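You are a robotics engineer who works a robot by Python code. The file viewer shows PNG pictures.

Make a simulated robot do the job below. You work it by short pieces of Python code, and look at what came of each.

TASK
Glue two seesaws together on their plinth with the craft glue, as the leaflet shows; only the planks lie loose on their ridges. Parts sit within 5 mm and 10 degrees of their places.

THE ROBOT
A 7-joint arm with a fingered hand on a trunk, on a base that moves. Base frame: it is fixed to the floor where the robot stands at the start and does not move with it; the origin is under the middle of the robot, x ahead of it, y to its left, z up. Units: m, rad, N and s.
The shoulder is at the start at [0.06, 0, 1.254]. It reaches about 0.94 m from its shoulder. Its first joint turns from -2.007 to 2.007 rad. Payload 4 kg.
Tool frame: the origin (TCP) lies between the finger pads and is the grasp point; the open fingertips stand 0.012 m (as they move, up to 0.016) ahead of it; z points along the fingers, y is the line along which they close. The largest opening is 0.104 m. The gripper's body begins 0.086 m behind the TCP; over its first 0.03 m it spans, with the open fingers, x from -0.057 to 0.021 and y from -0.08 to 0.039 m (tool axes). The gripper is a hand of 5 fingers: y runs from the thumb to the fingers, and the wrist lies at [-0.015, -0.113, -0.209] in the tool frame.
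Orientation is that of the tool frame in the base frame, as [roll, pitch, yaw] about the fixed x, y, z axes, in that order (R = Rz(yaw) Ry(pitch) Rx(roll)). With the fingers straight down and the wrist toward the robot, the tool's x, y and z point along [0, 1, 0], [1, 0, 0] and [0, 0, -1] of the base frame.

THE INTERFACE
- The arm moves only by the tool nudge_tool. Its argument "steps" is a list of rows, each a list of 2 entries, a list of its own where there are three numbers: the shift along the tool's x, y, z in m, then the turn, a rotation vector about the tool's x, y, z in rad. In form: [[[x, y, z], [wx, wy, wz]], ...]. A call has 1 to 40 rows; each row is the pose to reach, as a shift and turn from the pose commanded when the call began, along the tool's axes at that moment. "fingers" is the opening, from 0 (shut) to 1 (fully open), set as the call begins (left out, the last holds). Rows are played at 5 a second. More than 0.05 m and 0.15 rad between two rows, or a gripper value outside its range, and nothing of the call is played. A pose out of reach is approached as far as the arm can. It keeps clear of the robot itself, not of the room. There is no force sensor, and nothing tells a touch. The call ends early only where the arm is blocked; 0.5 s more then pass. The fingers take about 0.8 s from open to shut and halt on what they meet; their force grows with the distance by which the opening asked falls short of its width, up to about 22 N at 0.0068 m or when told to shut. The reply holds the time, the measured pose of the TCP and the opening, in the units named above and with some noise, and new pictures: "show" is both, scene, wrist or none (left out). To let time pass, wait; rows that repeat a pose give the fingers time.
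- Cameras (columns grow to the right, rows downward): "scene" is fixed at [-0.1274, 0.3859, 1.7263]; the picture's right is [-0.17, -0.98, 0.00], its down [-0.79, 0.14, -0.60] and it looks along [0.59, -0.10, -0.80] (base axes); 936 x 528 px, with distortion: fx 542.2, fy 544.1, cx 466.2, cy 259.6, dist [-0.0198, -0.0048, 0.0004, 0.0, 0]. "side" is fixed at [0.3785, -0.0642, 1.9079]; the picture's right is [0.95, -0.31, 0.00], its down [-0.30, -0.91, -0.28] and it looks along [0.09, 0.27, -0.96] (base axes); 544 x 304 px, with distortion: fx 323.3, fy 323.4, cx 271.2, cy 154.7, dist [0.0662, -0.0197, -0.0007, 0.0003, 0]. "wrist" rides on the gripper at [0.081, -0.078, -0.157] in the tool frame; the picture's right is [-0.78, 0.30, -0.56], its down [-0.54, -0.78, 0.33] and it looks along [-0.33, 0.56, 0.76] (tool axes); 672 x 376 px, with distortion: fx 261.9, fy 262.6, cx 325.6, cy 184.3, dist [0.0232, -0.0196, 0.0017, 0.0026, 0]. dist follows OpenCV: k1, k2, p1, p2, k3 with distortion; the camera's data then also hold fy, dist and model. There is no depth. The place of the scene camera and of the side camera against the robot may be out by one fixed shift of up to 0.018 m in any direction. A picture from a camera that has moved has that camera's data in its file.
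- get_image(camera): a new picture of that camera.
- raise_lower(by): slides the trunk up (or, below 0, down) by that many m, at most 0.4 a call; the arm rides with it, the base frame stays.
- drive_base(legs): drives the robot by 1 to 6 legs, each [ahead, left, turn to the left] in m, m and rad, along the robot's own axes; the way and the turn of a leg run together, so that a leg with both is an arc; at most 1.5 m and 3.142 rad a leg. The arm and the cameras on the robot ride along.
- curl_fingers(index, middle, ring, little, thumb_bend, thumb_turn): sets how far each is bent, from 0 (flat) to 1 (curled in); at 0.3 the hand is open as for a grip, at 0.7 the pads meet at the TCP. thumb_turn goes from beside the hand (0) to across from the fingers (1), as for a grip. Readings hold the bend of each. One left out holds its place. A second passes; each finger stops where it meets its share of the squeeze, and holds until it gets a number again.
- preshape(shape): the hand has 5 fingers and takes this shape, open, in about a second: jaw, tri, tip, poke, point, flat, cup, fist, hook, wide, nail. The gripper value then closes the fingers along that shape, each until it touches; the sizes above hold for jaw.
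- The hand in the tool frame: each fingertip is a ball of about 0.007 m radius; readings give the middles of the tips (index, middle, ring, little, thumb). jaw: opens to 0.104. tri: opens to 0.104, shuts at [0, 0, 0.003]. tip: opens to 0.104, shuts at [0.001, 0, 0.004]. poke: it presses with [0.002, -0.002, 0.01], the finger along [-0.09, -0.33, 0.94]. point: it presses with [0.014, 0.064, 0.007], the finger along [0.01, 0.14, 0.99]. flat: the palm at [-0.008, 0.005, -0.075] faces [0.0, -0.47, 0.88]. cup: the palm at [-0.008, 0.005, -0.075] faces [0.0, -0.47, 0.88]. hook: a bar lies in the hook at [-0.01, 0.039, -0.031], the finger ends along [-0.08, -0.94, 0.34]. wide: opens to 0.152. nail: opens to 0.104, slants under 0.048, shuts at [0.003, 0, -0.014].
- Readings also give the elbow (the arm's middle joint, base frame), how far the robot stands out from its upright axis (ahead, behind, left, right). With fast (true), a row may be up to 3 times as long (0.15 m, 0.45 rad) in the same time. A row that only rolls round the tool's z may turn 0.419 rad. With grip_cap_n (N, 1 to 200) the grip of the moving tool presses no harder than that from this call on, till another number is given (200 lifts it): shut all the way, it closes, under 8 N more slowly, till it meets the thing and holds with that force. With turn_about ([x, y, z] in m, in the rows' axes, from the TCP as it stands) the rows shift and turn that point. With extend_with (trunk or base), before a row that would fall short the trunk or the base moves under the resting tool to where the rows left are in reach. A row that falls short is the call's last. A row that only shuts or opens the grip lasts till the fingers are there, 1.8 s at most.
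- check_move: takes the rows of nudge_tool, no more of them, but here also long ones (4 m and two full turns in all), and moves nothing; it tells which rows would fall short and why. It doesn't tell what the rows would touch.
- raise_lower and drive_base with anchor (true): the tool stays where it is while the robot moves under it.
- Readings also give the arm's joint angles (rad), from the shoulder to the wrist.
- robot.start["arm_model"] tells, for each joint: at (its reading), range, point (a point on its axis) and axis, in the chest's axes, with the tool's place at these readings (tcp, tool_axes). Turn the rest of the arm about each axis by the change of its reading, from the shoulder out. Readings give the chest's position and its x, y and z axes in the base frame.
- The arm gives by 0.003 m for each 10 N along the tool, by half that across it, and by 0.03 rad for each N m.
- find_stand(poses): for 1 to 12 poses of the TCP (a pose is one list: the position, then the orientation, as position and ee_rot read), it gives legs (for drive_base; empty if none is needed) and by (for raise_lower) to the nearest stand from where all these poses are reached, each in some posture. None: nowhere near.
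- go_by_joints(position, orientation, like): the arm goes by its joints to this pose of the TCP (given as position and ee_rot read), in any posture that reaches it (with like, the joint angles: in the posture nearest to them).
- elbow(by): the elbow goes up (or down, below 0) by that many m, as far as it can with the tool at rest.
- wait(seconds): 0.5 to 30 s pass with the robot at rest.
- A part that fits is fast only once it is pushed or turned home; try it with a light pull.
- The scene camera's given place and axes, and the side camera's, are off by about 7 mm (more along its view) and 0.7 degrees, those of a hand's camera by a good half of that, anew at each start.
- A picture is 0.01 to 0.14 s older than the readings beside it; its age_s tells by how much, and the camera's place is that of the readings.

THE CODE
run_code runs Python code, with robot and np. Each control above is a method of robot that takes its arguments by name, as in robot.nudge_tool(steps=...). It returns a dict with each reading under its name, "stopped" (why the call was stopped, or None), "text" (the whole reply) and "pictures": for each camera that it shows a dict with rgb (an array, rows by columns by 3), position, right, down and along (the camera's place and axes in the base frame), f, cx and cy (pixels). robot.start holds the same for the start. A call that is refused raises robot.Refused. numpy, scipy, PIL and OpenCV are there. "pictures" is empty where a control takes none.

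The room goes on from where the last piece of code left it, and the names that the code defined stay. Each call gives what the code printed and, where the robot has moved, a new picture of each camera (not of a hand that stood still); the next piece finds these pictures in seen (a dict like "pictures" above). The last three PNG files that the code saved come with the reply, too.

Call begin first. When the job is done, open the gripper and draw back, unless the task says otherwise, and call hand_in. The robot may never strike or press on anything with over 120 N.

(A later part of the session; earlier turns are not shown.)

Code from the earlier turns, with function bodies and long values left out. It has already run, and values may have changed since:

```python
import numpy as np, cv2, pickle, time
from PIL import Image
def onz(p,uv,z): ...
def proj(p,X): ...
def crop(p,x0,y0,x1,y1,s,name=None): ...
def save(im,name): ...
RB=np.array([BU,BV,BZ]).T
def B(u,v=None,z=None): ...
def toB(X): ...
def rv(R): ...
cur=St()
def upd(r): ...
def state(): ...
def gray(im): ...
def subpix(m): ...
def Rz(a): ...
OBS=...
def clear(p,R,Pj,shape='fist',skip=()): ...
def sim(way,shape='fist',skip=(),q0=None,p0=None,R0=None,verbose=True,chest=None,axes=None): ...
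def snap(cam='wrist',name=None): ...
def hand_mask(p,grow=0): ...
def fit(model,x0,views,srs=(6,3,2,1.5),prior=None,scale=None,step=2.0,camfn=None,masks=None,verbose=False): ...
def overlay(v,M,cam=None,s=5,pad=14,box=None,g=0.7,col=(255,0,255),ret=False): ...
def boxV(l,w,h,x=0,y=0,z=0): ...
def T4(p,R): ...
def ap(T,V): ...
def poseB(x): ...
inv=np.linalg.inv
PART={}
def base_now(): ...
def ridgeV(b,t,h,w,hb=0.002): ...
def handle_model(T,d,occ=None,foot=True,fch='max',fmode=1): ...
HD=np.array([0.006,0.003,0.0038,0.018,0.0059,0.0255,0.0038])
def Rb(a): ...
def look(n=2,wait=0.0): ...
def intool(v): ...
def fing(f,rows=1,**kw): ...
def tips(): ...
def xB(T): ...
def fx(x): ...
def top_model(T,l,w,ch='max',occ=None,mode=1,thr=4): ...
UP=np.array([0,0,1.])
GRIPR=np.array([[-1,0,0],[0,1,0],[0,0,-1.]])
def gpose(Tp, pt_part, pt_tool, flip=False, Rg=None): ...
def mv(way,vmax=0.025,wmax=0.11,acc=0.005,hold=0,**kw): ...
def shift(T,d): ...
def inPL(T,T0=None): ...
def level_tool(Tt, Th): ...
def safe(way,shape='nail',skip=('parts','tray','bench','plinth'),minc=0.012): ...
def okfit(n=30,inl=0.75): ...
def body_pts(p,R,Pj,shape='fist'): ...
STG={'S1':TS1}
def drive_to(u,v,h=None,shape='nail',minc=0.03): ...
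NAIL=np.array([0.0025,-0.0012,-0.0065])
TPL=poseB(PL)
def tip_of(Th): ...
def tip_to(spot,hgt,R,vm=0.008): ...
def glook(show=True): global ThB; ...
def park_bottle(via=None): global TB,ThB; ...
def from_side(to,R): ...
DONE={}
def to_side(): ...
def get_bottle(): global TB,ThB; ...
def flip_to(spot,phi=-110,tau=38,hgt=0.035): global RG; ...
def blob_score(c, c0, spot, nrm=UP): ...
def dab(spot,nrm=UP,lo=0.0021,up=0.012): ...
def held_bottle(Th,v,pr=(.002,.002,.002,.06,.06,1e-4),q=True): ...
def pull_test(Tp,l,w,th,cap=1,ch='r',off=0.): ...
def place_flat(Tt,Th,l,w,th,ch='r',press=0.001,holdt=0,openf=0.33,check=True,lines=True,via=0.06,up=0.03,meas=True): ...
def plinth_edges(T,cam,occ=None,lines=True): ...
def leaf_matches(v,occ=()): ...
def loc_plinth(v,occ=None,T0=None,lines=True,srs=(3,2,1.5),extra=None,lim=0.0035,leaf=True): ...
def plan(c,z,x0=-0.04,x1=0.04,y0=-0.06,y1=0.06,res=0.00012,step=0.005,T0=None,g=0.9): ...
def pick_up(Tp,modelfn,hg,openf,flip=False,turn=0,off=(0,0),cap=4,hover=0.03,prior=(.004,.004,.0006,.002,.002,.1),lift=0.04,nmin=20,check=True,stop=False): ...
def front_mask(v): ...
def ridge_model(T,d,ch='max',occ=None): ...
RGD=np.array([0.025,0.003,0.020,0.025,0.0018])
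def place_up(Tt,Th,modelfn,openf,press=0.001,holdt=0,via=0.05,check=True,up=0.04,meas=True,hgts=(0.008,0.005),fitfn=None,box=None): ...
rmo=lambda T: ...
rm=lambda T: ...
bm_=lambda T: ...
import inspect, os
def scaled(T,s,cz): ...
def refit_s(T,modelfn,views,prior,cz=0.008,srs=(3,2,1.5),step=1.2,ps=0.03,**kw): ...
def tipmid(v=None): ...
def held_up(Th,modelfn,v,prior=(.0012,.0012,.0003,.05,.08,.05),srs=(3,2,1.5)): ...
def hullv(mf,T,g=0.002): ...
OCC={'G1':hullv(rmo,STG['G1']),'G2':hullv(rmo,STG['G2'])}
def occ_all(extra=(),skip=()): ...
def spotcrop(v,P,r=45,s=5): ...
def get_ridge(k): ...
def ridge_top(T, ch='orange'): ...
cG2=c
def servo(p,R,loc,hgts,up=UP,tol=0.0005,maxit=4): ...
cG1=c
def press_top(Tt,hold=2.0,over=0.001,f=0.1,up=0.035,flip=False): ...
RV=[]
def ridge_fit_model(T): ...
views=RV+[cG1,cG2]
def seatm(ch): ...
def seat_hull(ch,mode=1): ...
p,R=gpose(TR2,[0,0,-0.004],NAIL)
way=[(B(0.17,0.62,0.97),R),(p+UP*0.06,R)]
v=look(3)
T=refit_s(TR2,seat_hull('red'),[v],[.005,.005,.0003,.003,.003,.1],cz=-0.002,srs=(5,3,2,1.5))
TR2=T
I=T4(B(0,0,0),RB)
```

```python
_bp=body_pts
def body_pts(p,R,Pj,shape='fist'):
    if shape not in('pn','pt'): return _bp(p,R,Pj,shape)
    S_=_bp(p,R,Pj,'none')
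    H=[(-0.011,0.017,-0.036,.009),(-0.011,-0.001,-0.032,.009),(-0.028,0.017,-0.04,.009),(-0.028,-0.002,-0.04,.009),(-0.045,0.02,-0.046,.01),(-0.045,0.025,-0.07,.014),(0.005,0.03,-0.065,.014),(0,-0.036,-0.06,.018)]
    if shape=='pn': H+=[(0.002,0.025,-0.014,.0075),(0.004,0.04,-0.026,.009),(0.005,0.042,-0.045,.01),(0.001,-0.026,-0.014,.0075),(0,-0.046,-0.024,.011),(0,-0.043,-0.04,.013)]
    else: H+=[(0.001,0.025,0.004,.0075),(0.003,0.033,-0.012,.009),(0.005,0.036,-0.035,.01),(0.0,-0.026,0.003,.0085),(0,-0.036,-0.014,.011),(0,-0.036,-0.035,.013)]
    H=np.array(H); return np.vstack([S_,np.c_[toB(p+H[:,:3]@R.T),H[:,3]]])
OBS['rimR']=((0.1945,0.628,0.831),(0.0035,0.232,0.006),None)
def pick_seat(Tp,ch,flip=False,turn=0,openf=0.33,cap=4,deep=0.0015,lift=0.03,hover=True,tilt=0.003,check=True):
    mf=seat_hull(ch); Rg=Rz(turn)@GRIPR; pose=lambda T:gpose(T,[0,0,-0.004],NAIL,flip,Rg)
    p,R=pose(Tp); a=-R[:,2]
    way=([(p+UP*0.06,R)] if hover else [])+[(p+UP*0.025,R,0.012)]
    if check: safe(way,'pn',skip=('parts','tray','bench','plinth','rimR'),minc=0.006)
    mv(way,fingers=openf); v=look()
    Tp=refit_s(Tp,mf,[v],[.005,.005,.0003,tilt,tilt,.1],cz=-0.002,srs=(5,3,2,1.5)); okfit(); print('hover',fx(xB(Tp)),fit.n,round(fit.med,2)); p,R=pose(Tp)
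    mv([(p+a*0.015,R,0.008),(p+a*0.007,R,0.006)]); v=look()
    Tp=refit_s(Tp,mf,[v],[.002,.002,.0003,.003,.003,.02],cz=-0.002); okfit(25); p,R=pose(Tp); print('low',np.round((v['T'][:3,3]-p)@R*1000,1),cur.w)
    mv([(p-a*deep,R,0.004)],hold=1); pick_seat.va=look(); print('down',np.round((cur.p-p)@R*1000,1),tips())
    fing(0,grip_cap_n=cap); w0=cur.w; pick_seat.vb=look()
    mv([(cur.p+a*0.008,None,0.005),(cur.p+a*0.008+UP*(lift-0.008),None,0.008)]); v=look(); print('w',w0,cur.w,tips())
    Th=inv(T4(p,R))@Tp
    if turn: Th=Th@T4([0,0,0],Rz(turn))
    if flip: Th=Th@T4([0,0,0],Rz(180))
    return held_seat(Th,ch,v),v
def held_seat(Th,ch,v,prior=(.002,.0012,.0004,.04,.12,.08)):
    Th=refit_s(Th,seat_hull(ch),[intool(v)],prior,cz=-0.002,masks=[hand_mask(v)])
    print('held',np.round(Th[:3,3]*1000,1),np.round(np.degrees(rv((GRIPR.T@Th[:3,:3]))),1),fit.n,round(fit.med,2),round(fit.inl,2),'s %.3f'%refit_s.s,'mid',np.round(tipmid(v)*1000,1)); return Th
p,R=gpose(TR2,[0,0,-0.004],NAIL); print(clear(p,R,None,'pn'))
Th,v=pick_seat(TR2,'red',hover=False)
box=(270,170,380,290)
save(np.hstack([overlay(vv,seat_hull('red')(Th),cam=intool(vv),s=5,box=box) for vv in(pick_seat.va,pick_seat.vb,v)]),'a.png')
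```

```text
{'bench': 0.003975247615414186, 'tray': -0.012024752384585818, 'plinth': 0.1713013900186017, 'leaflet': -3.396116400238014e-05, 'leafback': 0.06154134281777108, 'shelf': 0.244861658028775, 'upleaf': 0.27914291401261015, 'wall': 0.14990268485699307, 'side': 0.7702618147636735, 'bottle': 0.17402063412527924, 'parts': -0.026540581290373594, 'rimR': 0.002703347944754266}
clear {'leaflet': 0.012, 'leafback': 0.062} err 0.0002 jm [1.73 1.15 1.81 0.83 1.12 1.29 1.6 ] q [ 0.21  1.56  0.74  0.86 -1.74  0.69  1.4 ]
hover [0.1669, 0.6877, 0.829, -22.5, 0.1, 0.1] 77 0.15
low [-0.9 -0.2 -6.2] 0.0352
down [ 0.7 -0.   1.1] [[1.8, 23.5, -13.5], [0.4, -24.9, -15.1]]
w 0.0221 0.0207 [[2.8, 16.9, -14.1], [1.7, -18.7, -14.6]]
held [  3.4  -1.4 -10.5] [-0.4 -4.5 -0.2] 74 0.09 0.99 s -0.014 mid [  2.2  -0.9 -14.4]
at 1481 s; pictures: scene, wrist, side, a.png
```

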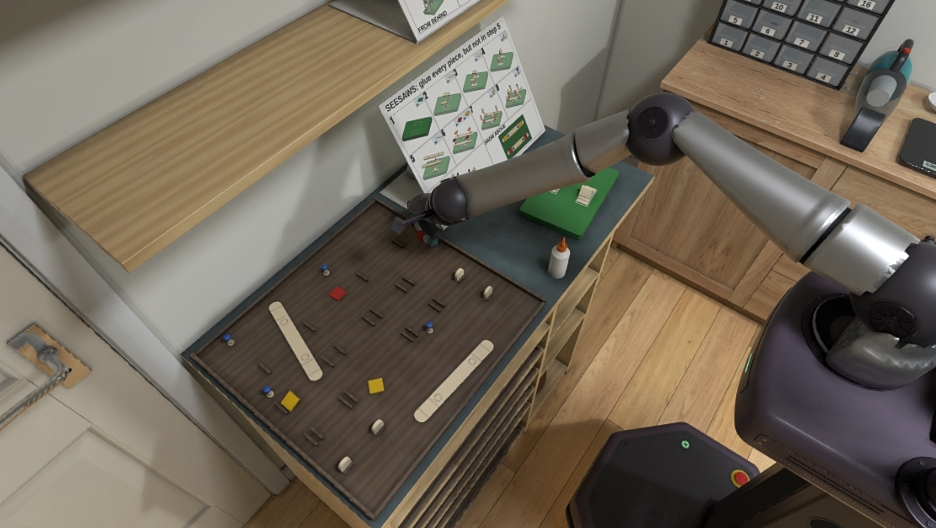

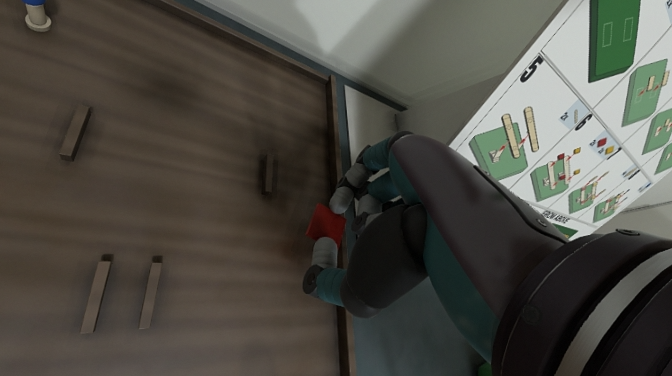

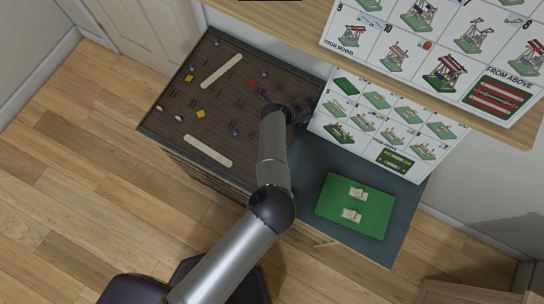

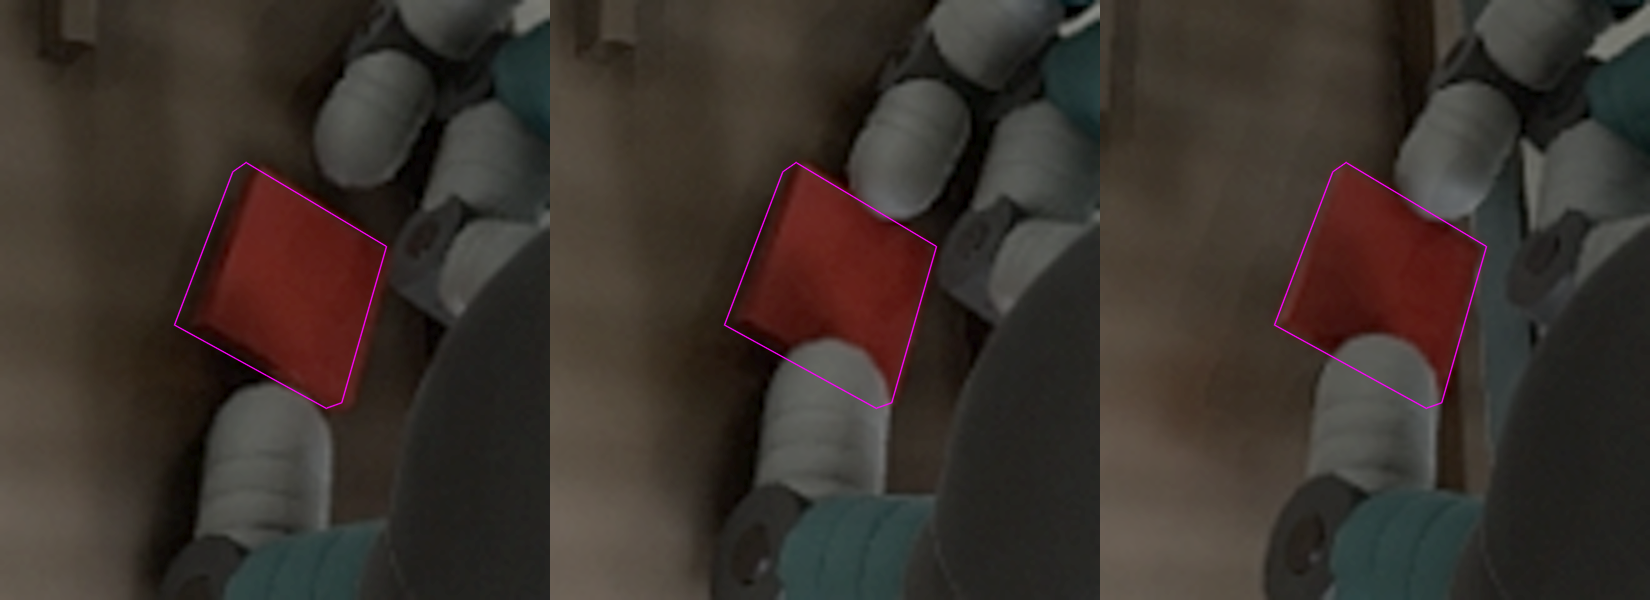

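```python
def scene_shift(box,cam='scene',v=None):
    a=gray(robot.start['pictures'][cam]['rgb']); b=gray((v or snap(cam))['rgb']); x0,y0,x1,y1=box
    s=subpix(cv2.matchTemplate(b[y0-5:y1+5,x0-5:x1+5],a[y0:y1,x0:x1],cv2.TM_CCOEFF_NORMED)); return np.round([s[0]-5,s[1]-5,s[2]],2) if s else None
sv=snap('scene'); print('leaflet',scene_shift((385,85,440,140),v=sv),scene_shift((470,20,520,80),v=sv),'tray',scene_shift((185,335,225,375),v=sv),scene_shift((350,490,400,520),v=sv))
ZBN=0.8195
def stage_seat(k,uv,Th,ch,yaw=6.4,z=ZBN,press=0.0012,via=None):
    Tt=poseB([uv[0],uv[1],z+0.004,np.radians(yaw)]); p,R=level_tool(Tt,Th)
    way=(via or [])+[(p+UP*0.075,R),(p+UP*0.012,R,0.012)]; safe(way,'pn',skip=('parts','tray','bench','plinth','rimR'),minc=0.008)
    mv(way); v=look(); Th=held_seat(Th,ch,v); p,R=level_tool(Tt,Th)
    mv([(p+UP*0.004,R,0.005)]); look(); mv([(p-UP*press,R,0.003)],hold=1); v=look(); print('down',np.round((cur.p-p)@R*1000,1),tips())
    fing(0.33); mv([(cur.p+UP*0.03,None,0.008)]); v=look()
    T=refit_s(Tt,seat_hull(ch),[v],[.004,.004,.0002,.003,.003,.1],cz=-0.002); print('staged',fx(xB(T)),fit.n,round(fit.inl,2),cur.t); STG[k]=T; return v
v=stage_seat('R2',(0.275,0.555),Th,'red',via=[(B(0.155,0.665,0.90),None)])
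```

```text
leaflet [ 0.02 -0.02  1.  ] [-0.01  0.01  1.  ] tray [ 0.21 -0.1   0.98] [ 0.35 -0.34  0.96]
clear {'leaflet': 0.039, 'leafback': 0.077, 'bottle': 0.021} err 0.0002 jm [1.24 1.24 1.8  0.96 0.65 1.23 1.49] q [ 0.71  1.42  0.72  1.45 -2.21  0.28  1.31]
held [  3.2  -1.6 -10.4] [ 0.2 -5.8  1.1] 78 0.09 1.0 s -0.026 mid [  2.7  -1.3 -14.6]
down [-0.5  0.1  0.1] [[2.8, 16.9, -14.1], [2.6, -19.5, -15.0]]
staged [0.2757, 0.5559, 0.8235, 5.2, 0.0, 0.0] 82 1.0 1490.4
at 1490 s; pictures: scene, wrist, side
```

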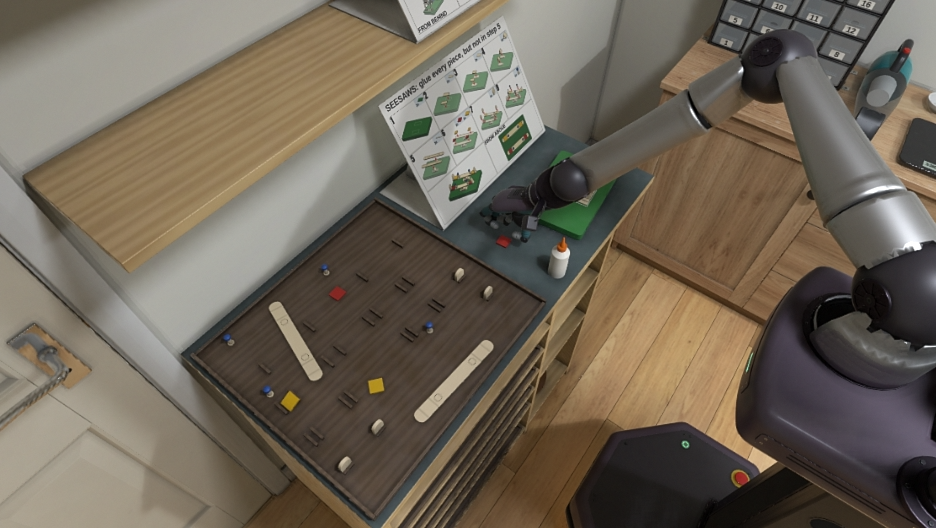

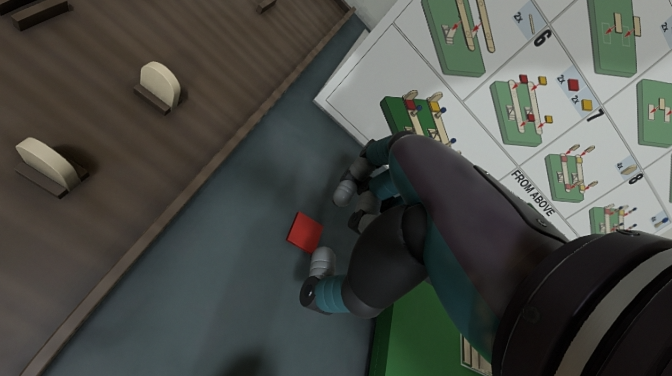

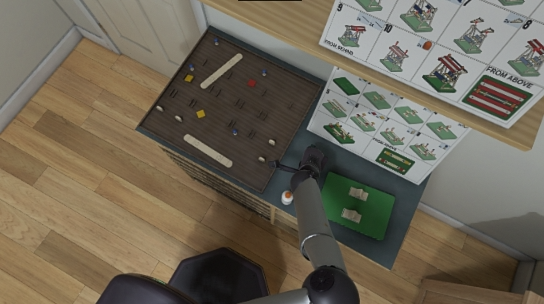

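```python
fs=sorted([f for f in os.listdir('pics') if f.endswith('scene.png')],key=lambda f:int(f.split('_')[0]))
last=None
for f in fs:
    v={'rgb':np.array(Image.open('pics/'+f).convert('RGB'))}
    s=[scene_shift(b,v=v) for b in((185,335,225,375),(350,490,400,520),(520,280,550,320))]
    if any(x is None or x[2]<0.9 for x in s[:2]): continue
    cur_=np.r_[s[0][:2],s[1][:2]]
    if last is None or np.abs(cur_-last).max()>0.08: print(f,s)
    last=cur_
print(fs[-6:])
```

```text
000_scene.png [array([-0.01, -0.  ,  1.  ]), array([0.01, 0.01, 1.  ]), array([-0.01, -0.  ,  1.  ])]
145_scene.png [array([ 0.2 , -0.07,  0.97]), array([ 0.43, -0.35,  0.96]), array([-0.04, -0.08,  0.98])]
266_scene.png [array([-0.08,  0.02,  0.99]), array([ 0.06, -0.02,  1.  ]), array([ 0.04, -0.11,  0.99])]
270_scene.png [array([ 0.03, -0.03,  1.  ]), array([-0.05,  0.1 ,  0.99]), None]
291_scene.png [array([ 0.13, -0.16,  0.99]), array([0.03, 0.63, 0.91]), array([ 0.07, -0.15,  0.96])]
293_scene.png [array([-0.08,  0.07,  1.  ]), array([0.02, 0.  , 1.  ]), None]
300_scene.png [array([ 0.13, -0.16,  0.99]), array([-0.28,  0.47,  0.93]), array([ 0.03, -0.11,  0.99])]
305_scene.png [array([ 0.13, -0.12,  0.98]), array([-0.23,  0.38,  0.96]), array([ 0.02, -0.1 ,  0.99])]
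310_scene.png [array([-0.11,  0.02,  0.98]), array([ 0.05, -0.02,  1.  ]), array([ 0.03, -0.11,  0.99])]
348_scene.png [array([ 0.2 , -0.1 ,  0.98]), array([ 0.4 , -0.34,  0.96]), array([ 0.01, -0.12,  0.98])]
371_scene.png [array([ 0.12, -0.13,  0.99]), array([0.1 , 0.03, 0.98]), array([-0.19,  0.24,  0.96])]
471_scene.png [array([ 0.22, -0.09,  0.98]), array([ 0.38, -0.34,  0.96]), array([ 0.05, -0.12,  0.98])]
1135_scene.png [array([ 0.21, -0.07,  0.98]), array([ 0.26, -0.34,  0.98]), array([ 0.02, -0.06,  0.98])]
1163_scene.png [array([ 0.2 , -0.1 ,  0.98]), array([ 0.37, -0.35,  0.96]), array([-0.03, -0.07,  0.96])]
1199_scene.png [array([ 0.2 , -0.08,  0.98]), array([ 0.24, -0.31,  0.98]), array([ 0.03, -0.11,  0.99])]
1223_scene.png [array([ 0.2 , -0.11,  0.98]), array([ 0.36, -0.34,  0.96]), array([ 0.09, -0.14,  0.98])]
['1471_scene.png', '1474_scene.png', '1480_scene.png', '1497_scene.png', '1498_scene.png', '1513_scene.png']
at 1490 s; pictures: none, as the robot has not moved
```

```python
way=[(cur.p+UP*0.10,None),(B(0.15,0.50,0.99),Rb(92))]; safe(way,'pn'); mv(way)
drive_to(0.10,0.05,shape='pn'); print(base_now())
TR1=poseB([-0.0393,0.743,0.829,0.0363])
Th,v=pick_seat(TR1,'red')
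save(np.hstack([overlay(vv,seat_hull('red')(Th),cam=intool(vv),s=5,box=box) for vv in(pick_seat.va,pick_seat.vb,v)]),'a.png')
```

```text
clear {'bottle': 0.046} err 0.0001 jm [1.23 1.26 1.73 0.79 0.76 1.48 1.43] q [ 0.57  0.95  0.84  1.87 -1.97  0.53  1.58]
base [0.1   0.051 0.754]
(np.float64(0.0997151633857117), np.float64(0.050674709579442326), 0.754)
clear {'shelf': 0.069} err 0.0 jm [1.44 1.27 1.74 0.87 0.86 1.43 1.43] q [ 0.21  1.44  0.73  1.26 -2.01  0.55  1.5 ]
hover [-0.0385, 0.7441, 0.829, 2.3, -0.0, 0.0] 75 0.07
low [-0.5  0.2 -7.1] 0.0345
down [-0.6 -0.4  0.4] [[2.1, 23.8, -14.5], [2.1, -24.7, -14.8]]
w 0.0236 0.0193 [[3.4, 15.9, -13.6], [3.3, -19.4, -12.9]]
held [  4.9  -3.1 -10.3] [  1.1 -11.   -1.8] 75 0.09 1.0 s -0.024 mid [  3.4  -1.7 -13.2]
at 1505 s; pictures: scene, wrist, side, a.png
```

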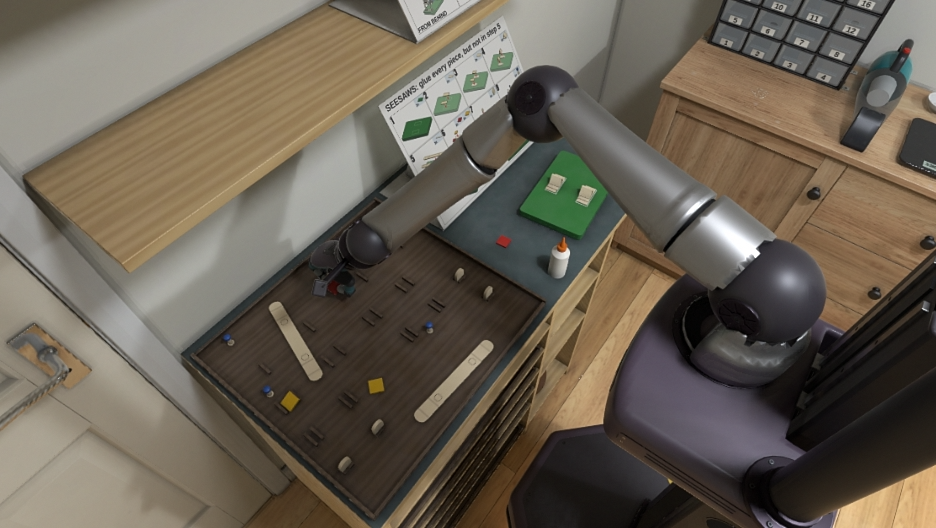

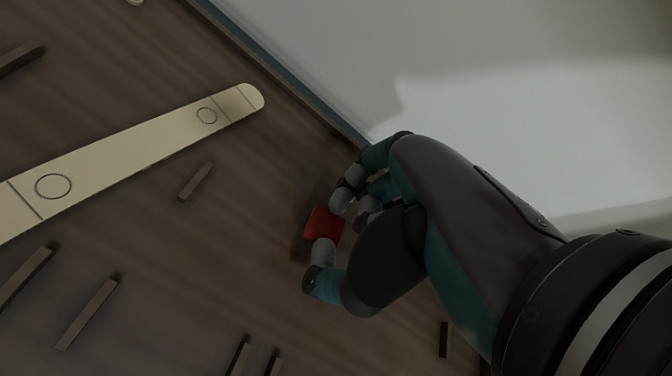

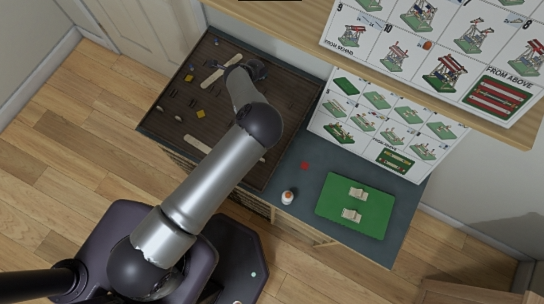

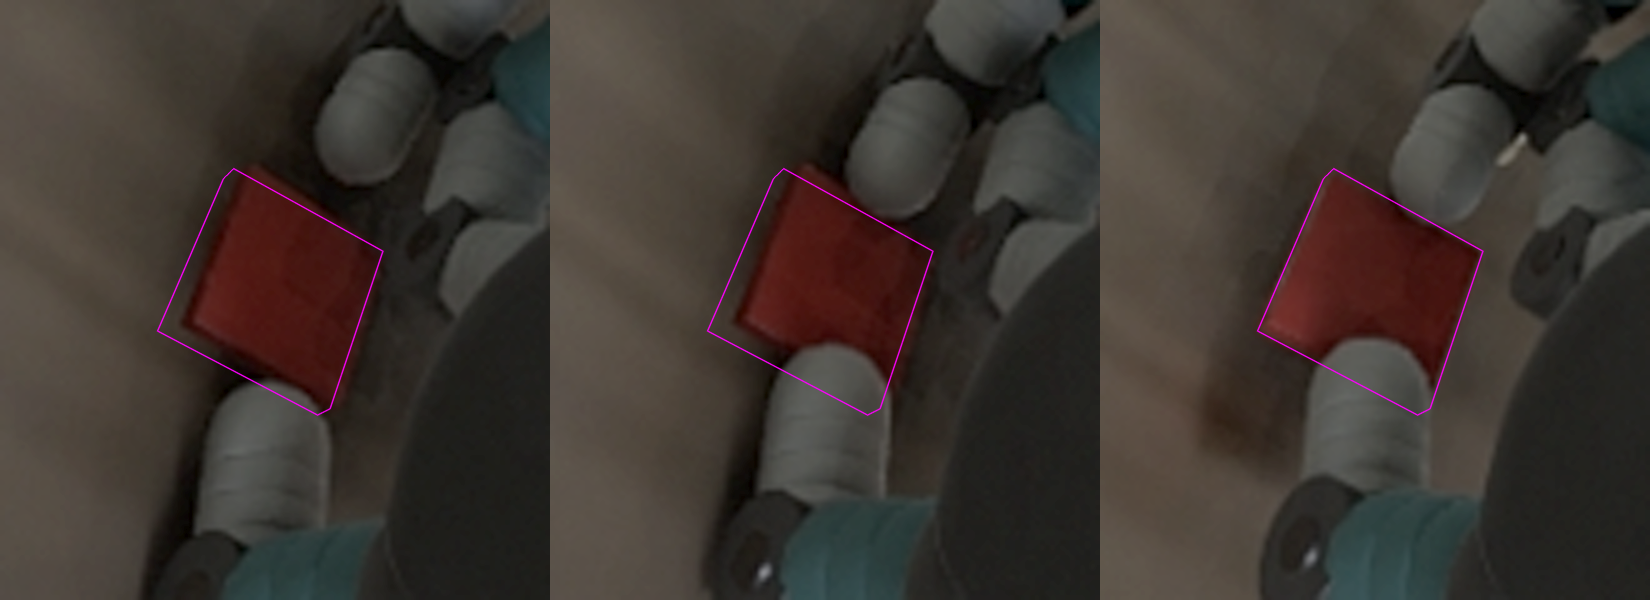

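```python
v=stage_seat('R1',(0.228,0.555),Th,'red',via=[(cur.p+UP*0.055,None),(B(0.12,0.62,0.92),None)])
TY1=poseB([-0.1386,0.5468,0.829,0.8949-np.pi/2])
for a in(0,90):
    p,R=gpose(TY1@T4([0,0,0],Rz(a)),[0,0,-0.004],NAIL); print(a,toB(R[:,1])); sim([(cur.p+UP*0.07,None),(p+UP*0.1,R),(p,R)],'pn',skip=('parts','tray','bench','plinth'))
```

```text
clear {'leaflet': 0.076, 'shelf': 0.056, 'bottle': 0.023} err 0.0002 jm [0.87 1.31 1.8  0.73 0.08 1.44 1.28] q [ 1.09  1.39  0.72  1.82 -2.78  0.33  1.6 ]
held [  4.5  -2.6 -10.4] [ -1.  -14.6  -0.8] 76 0.07 1.0 s -0.029 mid [  2.6  -1.7 -13.8]
down [ 0.5 -0.1 -0. ] [[2.3, 16.7, -15.2], [2.2, -19.3, -14.7]]
staged [0.2293, 0.5567, 0.8235, 7.6, 0.0, 0.1] 79 1.0 1516.7
0 [0.6256 0.7801 0.    ]
clear {'bottle': 0.049, 'rimR': 0.043} err 0.0 jm [0.77 0.93 1.26 0.55 0.4  0.26 0.66] q [ 0.08  1.78  1.17  1.57 -2.28  1.61  2.34]
90 [-0.7801  0.6256  0.    ]
clear {'bottle': 0.049, 'rimR': 0.043} err 0.0 jm [0.77 1.17 1.62 0.62 0.4  1.58 1.73] q [ 0.37  1.53  0.89  1.72 -2.41  0.41  1.12]
at 1517 s; pictures: scene, wrist, side
```

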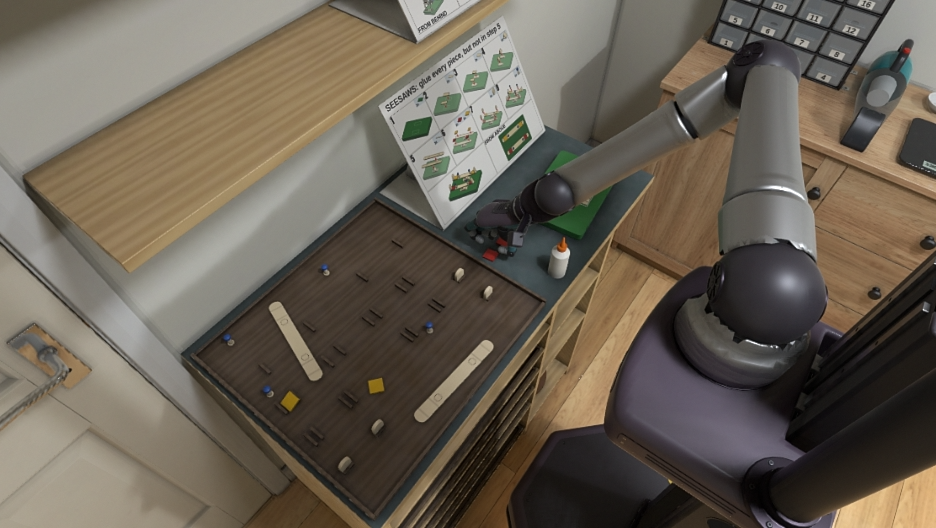

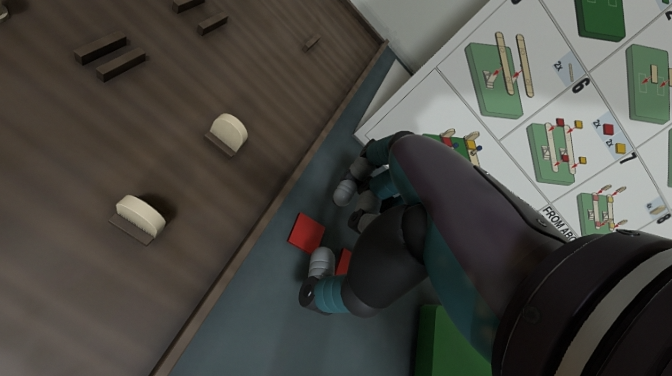

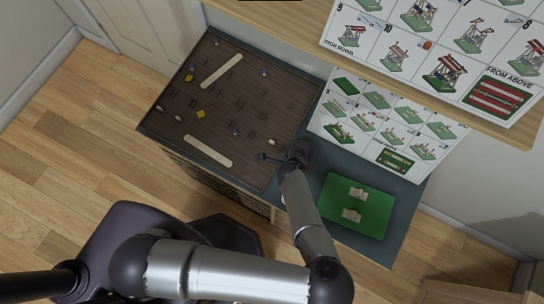

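```python
TY1b=TY1@T4([0,0,0],Rz(90)); p,R=gpose(TY1b,[0,0,-0.004],NAIL)
way=[(cur.p+UP*0.08,None),(p+UP*0.11,R),(p+UP*0.06,R)]; safe(way,'pn'); mv(way); v=look(3)
TY1b=refit_s(TY1b,seat_hull('yel'),[v],[.005,.005,.0003,.003,.003,.1],cz=-0.002,srs=(5,3,2,1.5)); print(fx(xB(TY1b)),fit.n,fit.med,refit_s.s)
save(plan(v,0.833,-0.30,-0.10,0.47,0.72,res=0.00022,step=0.01,T0=I,g=0.6),'a.png'); vY=v
```

```text
clear {'bottle': 0.051, 'rimR': 0.046} err 0.0 jm [0.78 1.36 1.62 0.61 0.41 1.59 1.73] q [ 0.36  1.35  0.9   1.81 -2.25  0.38  1.1 ]
[-0.1373, 0.5468, 0.829, 51.3, -0.0, 0.0] 85 0.05406332312541125 -0.026536596862035963
at 1524 s; pictures: scene, wrist, side, a.png
```

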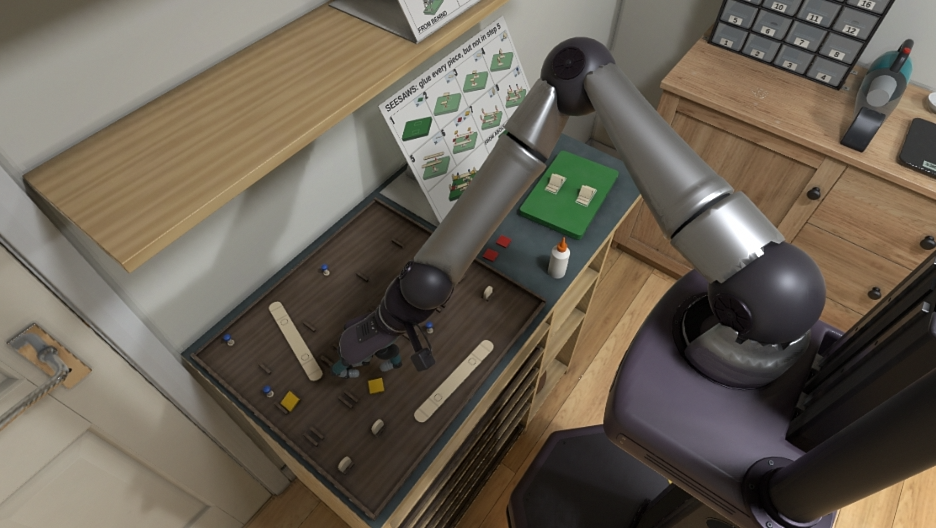

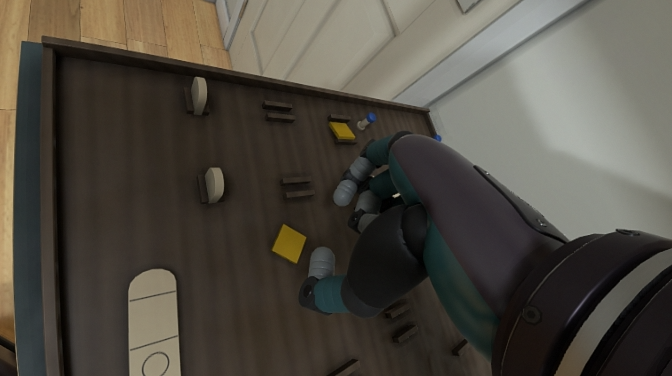

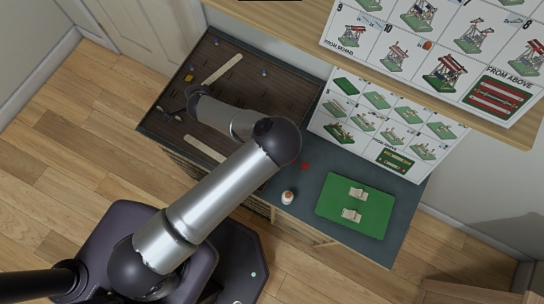

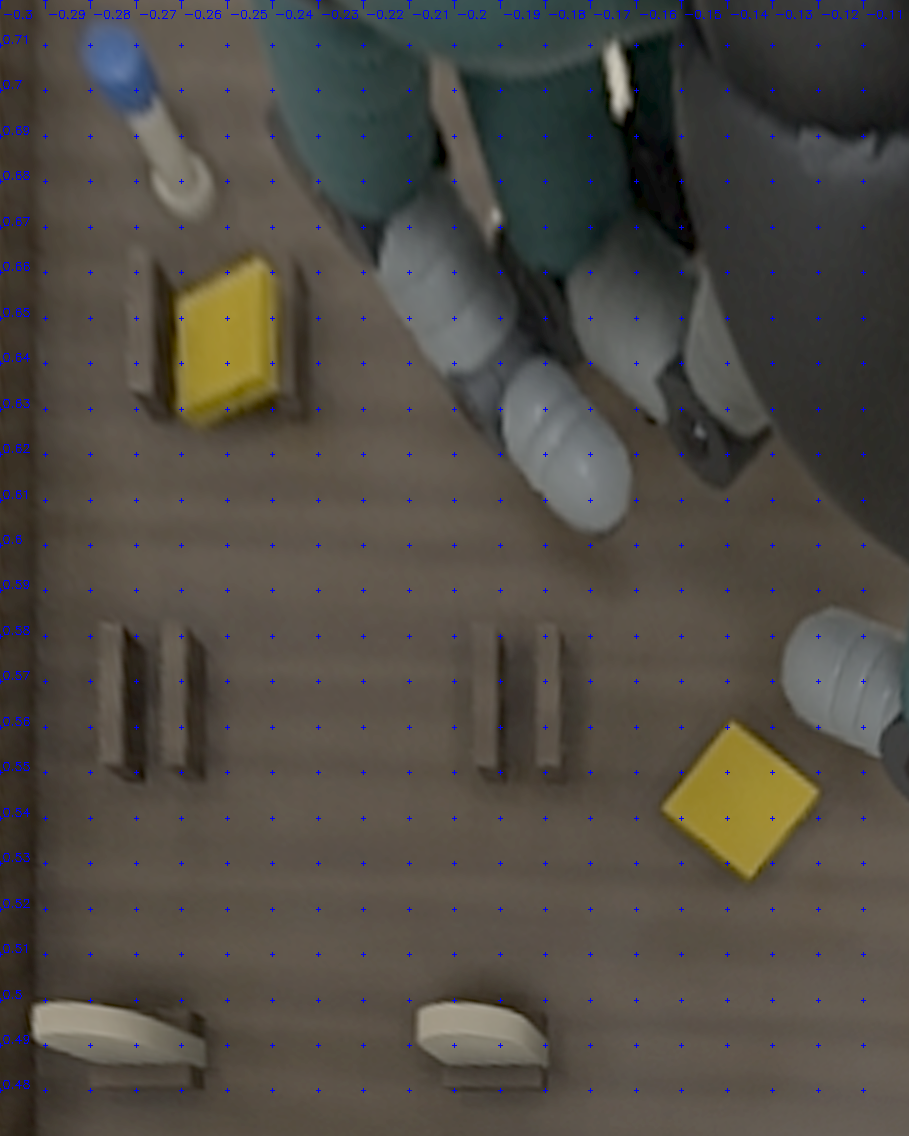

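```python
Th,v=pick_seat(TY1b,'yel',hover=False,deep=0.0008)
save(np.hstack([overlay(vv,seat_hull('yel')(Th),cam=intool(vv),s=5,box=box) for vv in(pick_seat.va,pick_seat.vb,v)]),'a.png')
v=stage_seat('Y1',(0.298,0.607),Th,'yel',via=[(cur.p+UP*0.06,None),(B(0.12,0.60,0.93),Rb(100))])
```

```text
clear {} err 0.0 jm [1.58 1.24 1.67 0.86 0.5  1.61 1.88] q [ 0.37  1.46  0.89  1.76 -2.37  0.39  1.12]
hover [-0.1385, 0.5476, 0.829, 51.6, 0.0, 0.0] 81 0.08
low [ 0.3  0.2 -7.2] 0.0346
down [ 0.5  0.8 -0. ] [[2.1, 24.6, -13.9], [2.4, -25.5, -15.0]]
w 0.0239 0.0206 [[2.8, 17.1, -14.4], [1.7, -19.0, -14.8]]
held [  3.4  -1.5 -10.4] [-0.7 -5.3  0.2] 78 0.08 0.99 s -0.017 mid [  2.2  -0.9 -14.6]
clear {'leaflet': 0.031, 'bottle': 0.068} err 0.0002 jm [0.89 1.3  1.6  0.7  0.58 1.49 1.65] q [ 1.07  1.41  0.72  1.57 -2.25  0.16  1.09]
held [  3.6  -1.7 -10.4] [ 0.2 -8.5  0.7] 80 0.08 0.99 s -0.029 mid [  2.2  -0.9 -14.6]
down [-0.   0.5 -0. ] [[2.8, 17.1, -14.4], [1.7, -19.0, -14.8]]
staged [0.2999, 0.6096, 0.8235, 6.2, 0.0, 0.1] 80 1.0 1541.8
at 1542 s; pictures: scene, wrist, side, a.png
```

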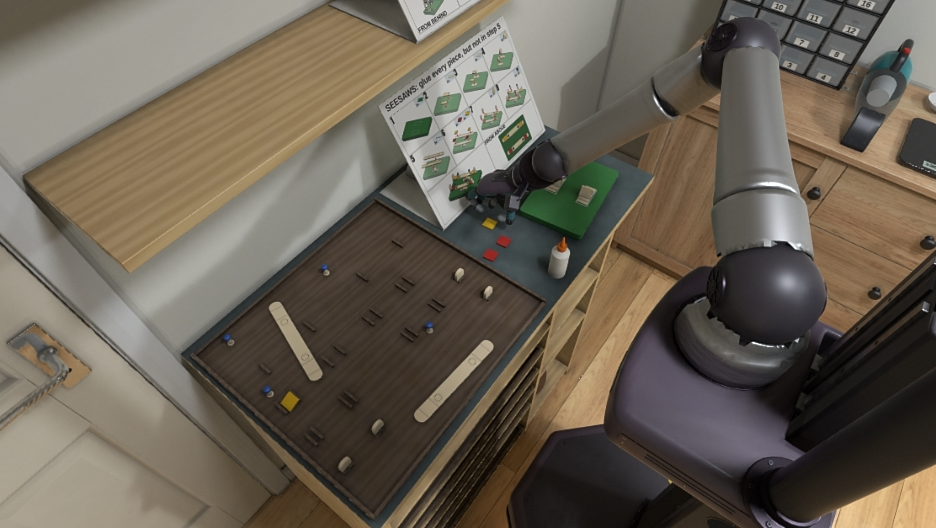

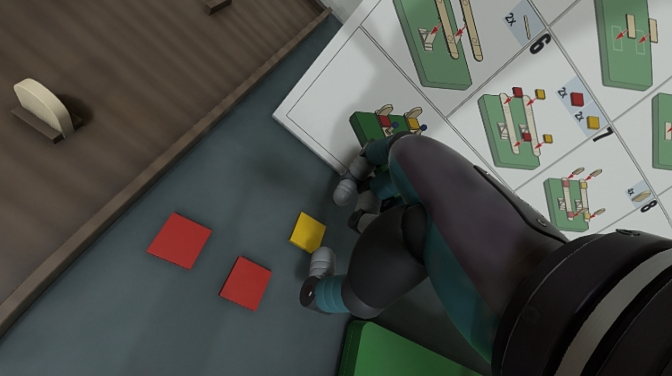

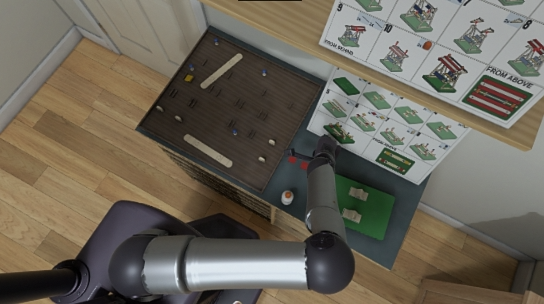

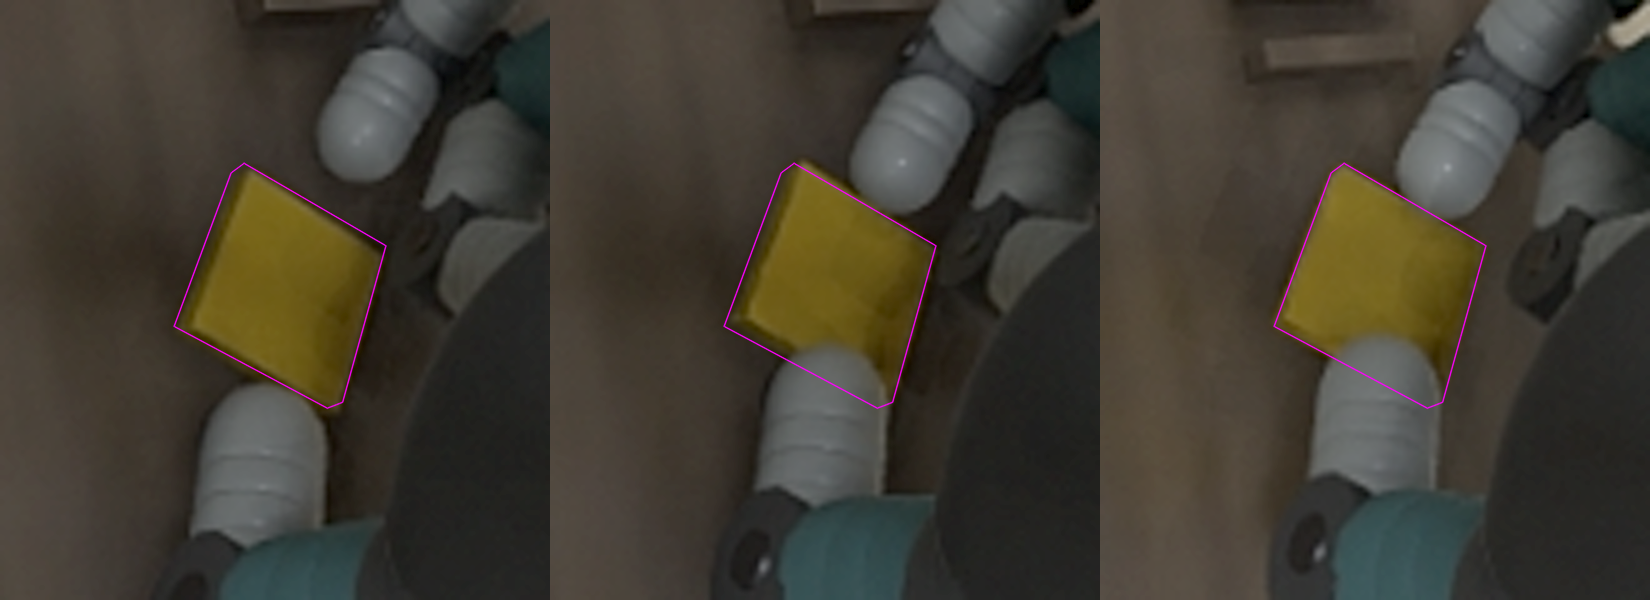

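```python
way=[(cur.p+UP*0.09,None),(B(0.12,0.58,0.96),Rb(92))]; safe(way,'pn'); mv(way)
upd(robot.preshape(shape='tip')); fing(0.24)
drive_to(-0.20,0.055,shape='pt'); print(base_now())
hm=lambda T:handle_model(T,HD)
_safe=safe
def safe(way,shape=None,skip=('parts','tray','bench','plinth','rimR'),minc=0.012):
    if shape is None: shape={'nail':'pn','tip':'pt'}.get(cur.r['shape'],'nail') if cur.w<0.045 else 'nail'
    return _safe(way,shape,skip,minc)
TH3=poseB([-0.2639,0.688,0.825,0.0])
TH3,v=pick_up(TH3,hm,0.0213,0.24,hover=0.035,prior=(.004,.004,.0003,.002,.002,.001),stop=True)
save(overlay(v,hm(TH3),s=8,pad=40),'a.png'); state()
```

```text
clear {'leaflet': 0.054} err 0.0001 jm [0.93 1.31 1.57 0.61 0.64 1.38 1.47] q [ 0.92  1.1   1.    2.04 -2.22  0.63  1.53]
base [-0.201  0.051  0.758]
(np.float64(-0.20076695862200436), np.float64(0.051489788557250865), 0.758)
clear {} err 0.0002 jm [1.11 1.33 1.58 0.69 0.65 1.31 1.47] q [ 0.54  1.38  0.92  1.6  -2.2   0.69  1.53]
hover [-0.2632, 0.6882, 0.825, 0.0, 0.0, -0.0] 32 0.1 0.0254
t 1555.2 tcpB [-0.2639  0.6883  0.8849] rpy [-179.9    0.2  133.4] w 0.0254 q [ 0.55  1.36  0.91  1.61 -2.2   0.68  1.54] elbowB [-0.029  0.406  1.308] chest z 1.2364
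at 1555 s; pictures: scene, wrist, side, a.png
```

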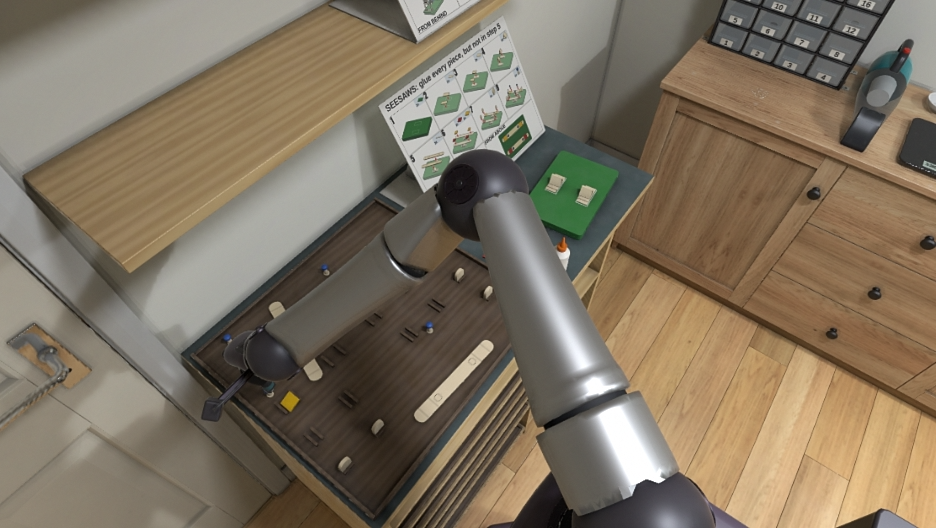

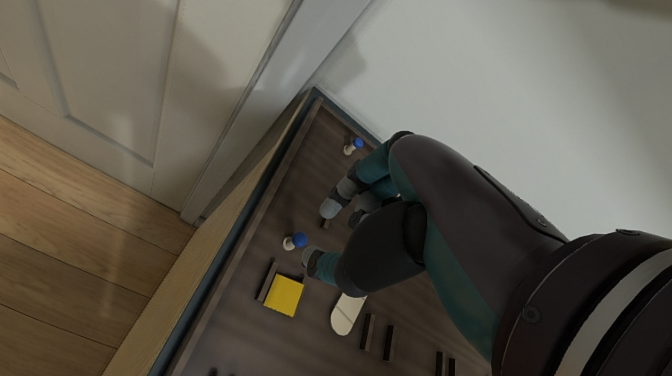

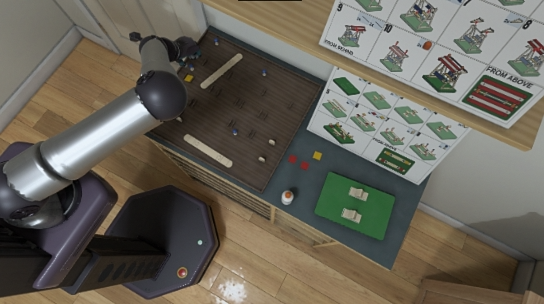

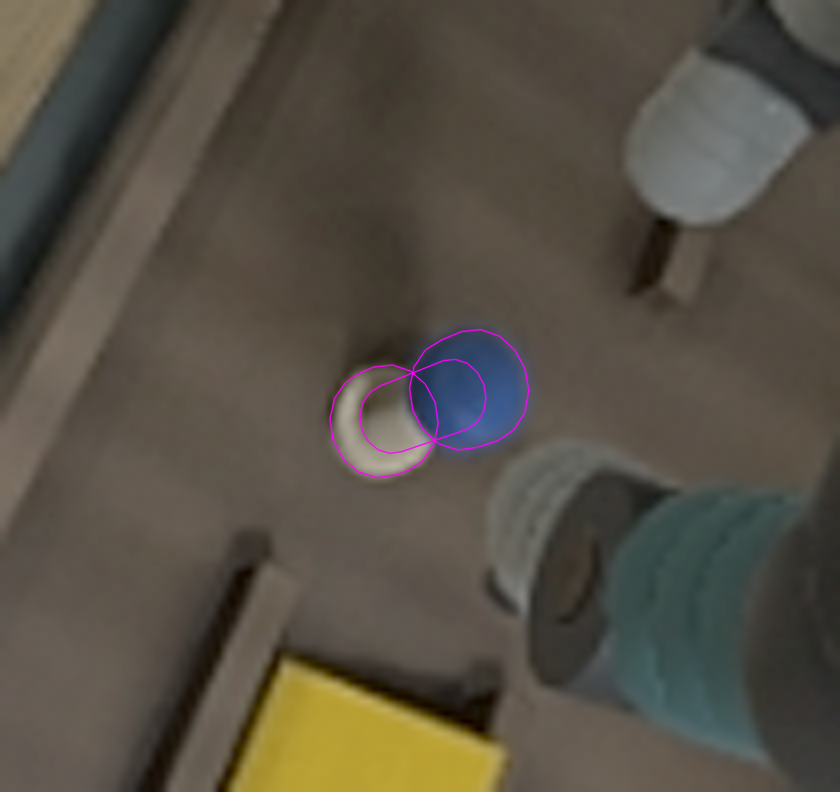

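```python
fs=sorted([f for f in os.listdir('pics') if f.endswith('side.png')],key=lambda f:int(f.split('_')[0]))
sel=[f for f in fs if int(f.split('_')[0])<330][::3][:14]+[fs[-1]]
ims=[]
for f in sel:
    im=np.array(Image.open('pics/'+f).convert('RGB'))[100:304,100:400].copy(); cv2.putText(im,f[:4],(5,15),0,0.5,(255,255,0),1); ims.append(im)
while len(ims)%5: ims.append(ims[0]*0)
save(np.vstack([np.hstack(ims[i:i+5]) for i in range(0,len(ims),5)]),'a.png'); print(sel)
```

```text
['000_side.png', '008_side.png', '088_side.png', '146_side.png', '160_side.png', '203_side.png', '270_side.png', '300_side.png', '315_side.png', '1595_side.png']
at 1555 s; pictures: a.png
```

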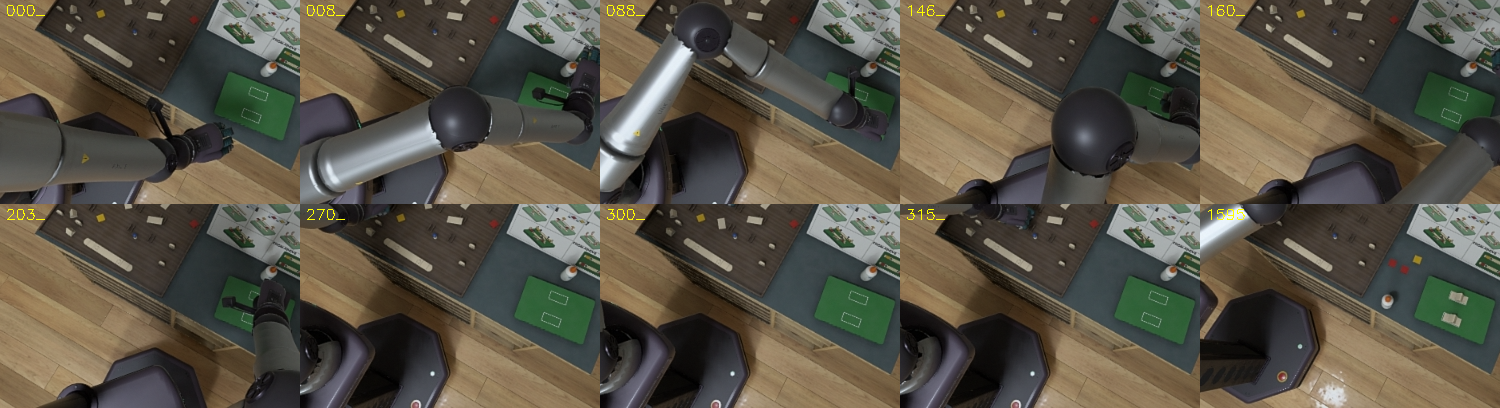

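```python
sc=robot.start['pictures']['side']; X=onz(sc,(228,288),0.0); print('floor',toB(X),'cam',toB(sc['position']))
sel=[]
for f in fs:
    im=np.array(Image.open('pics/'+f).convert('RGB')); r=im[275:300,215:245].astype(float).mean((0,1))
    if r[0]>110 and r[0]>r[2]+10: sel.append((f,im))
print([f for f,_ in sel])
ims=[]
for f,im in sel[:8]+sel[-1:]:
    c_=crop(im,160,220,300,304,4); cv2.putText(c_,f[:4],(5,25),0,0.8,(255,255,0),2); ims.append(c_)
while len(ims)%3: ims.append(ims[0]*0)
save(np.vstack([np.hstack(ims[i:i+3]) for i in range(0,len(ims),3)]),'a.png')
print(proj(robot.start['pictures']['scene'],X))
```

```text
floor [ 0.1919 -0.0507  0.    ] cam [0.3059 0.232  1.9079]
['450_side.png', '468_side.png', '1595_side.png']
[642.6585 531.7528]
at 1555 s; pictures: a.png
```

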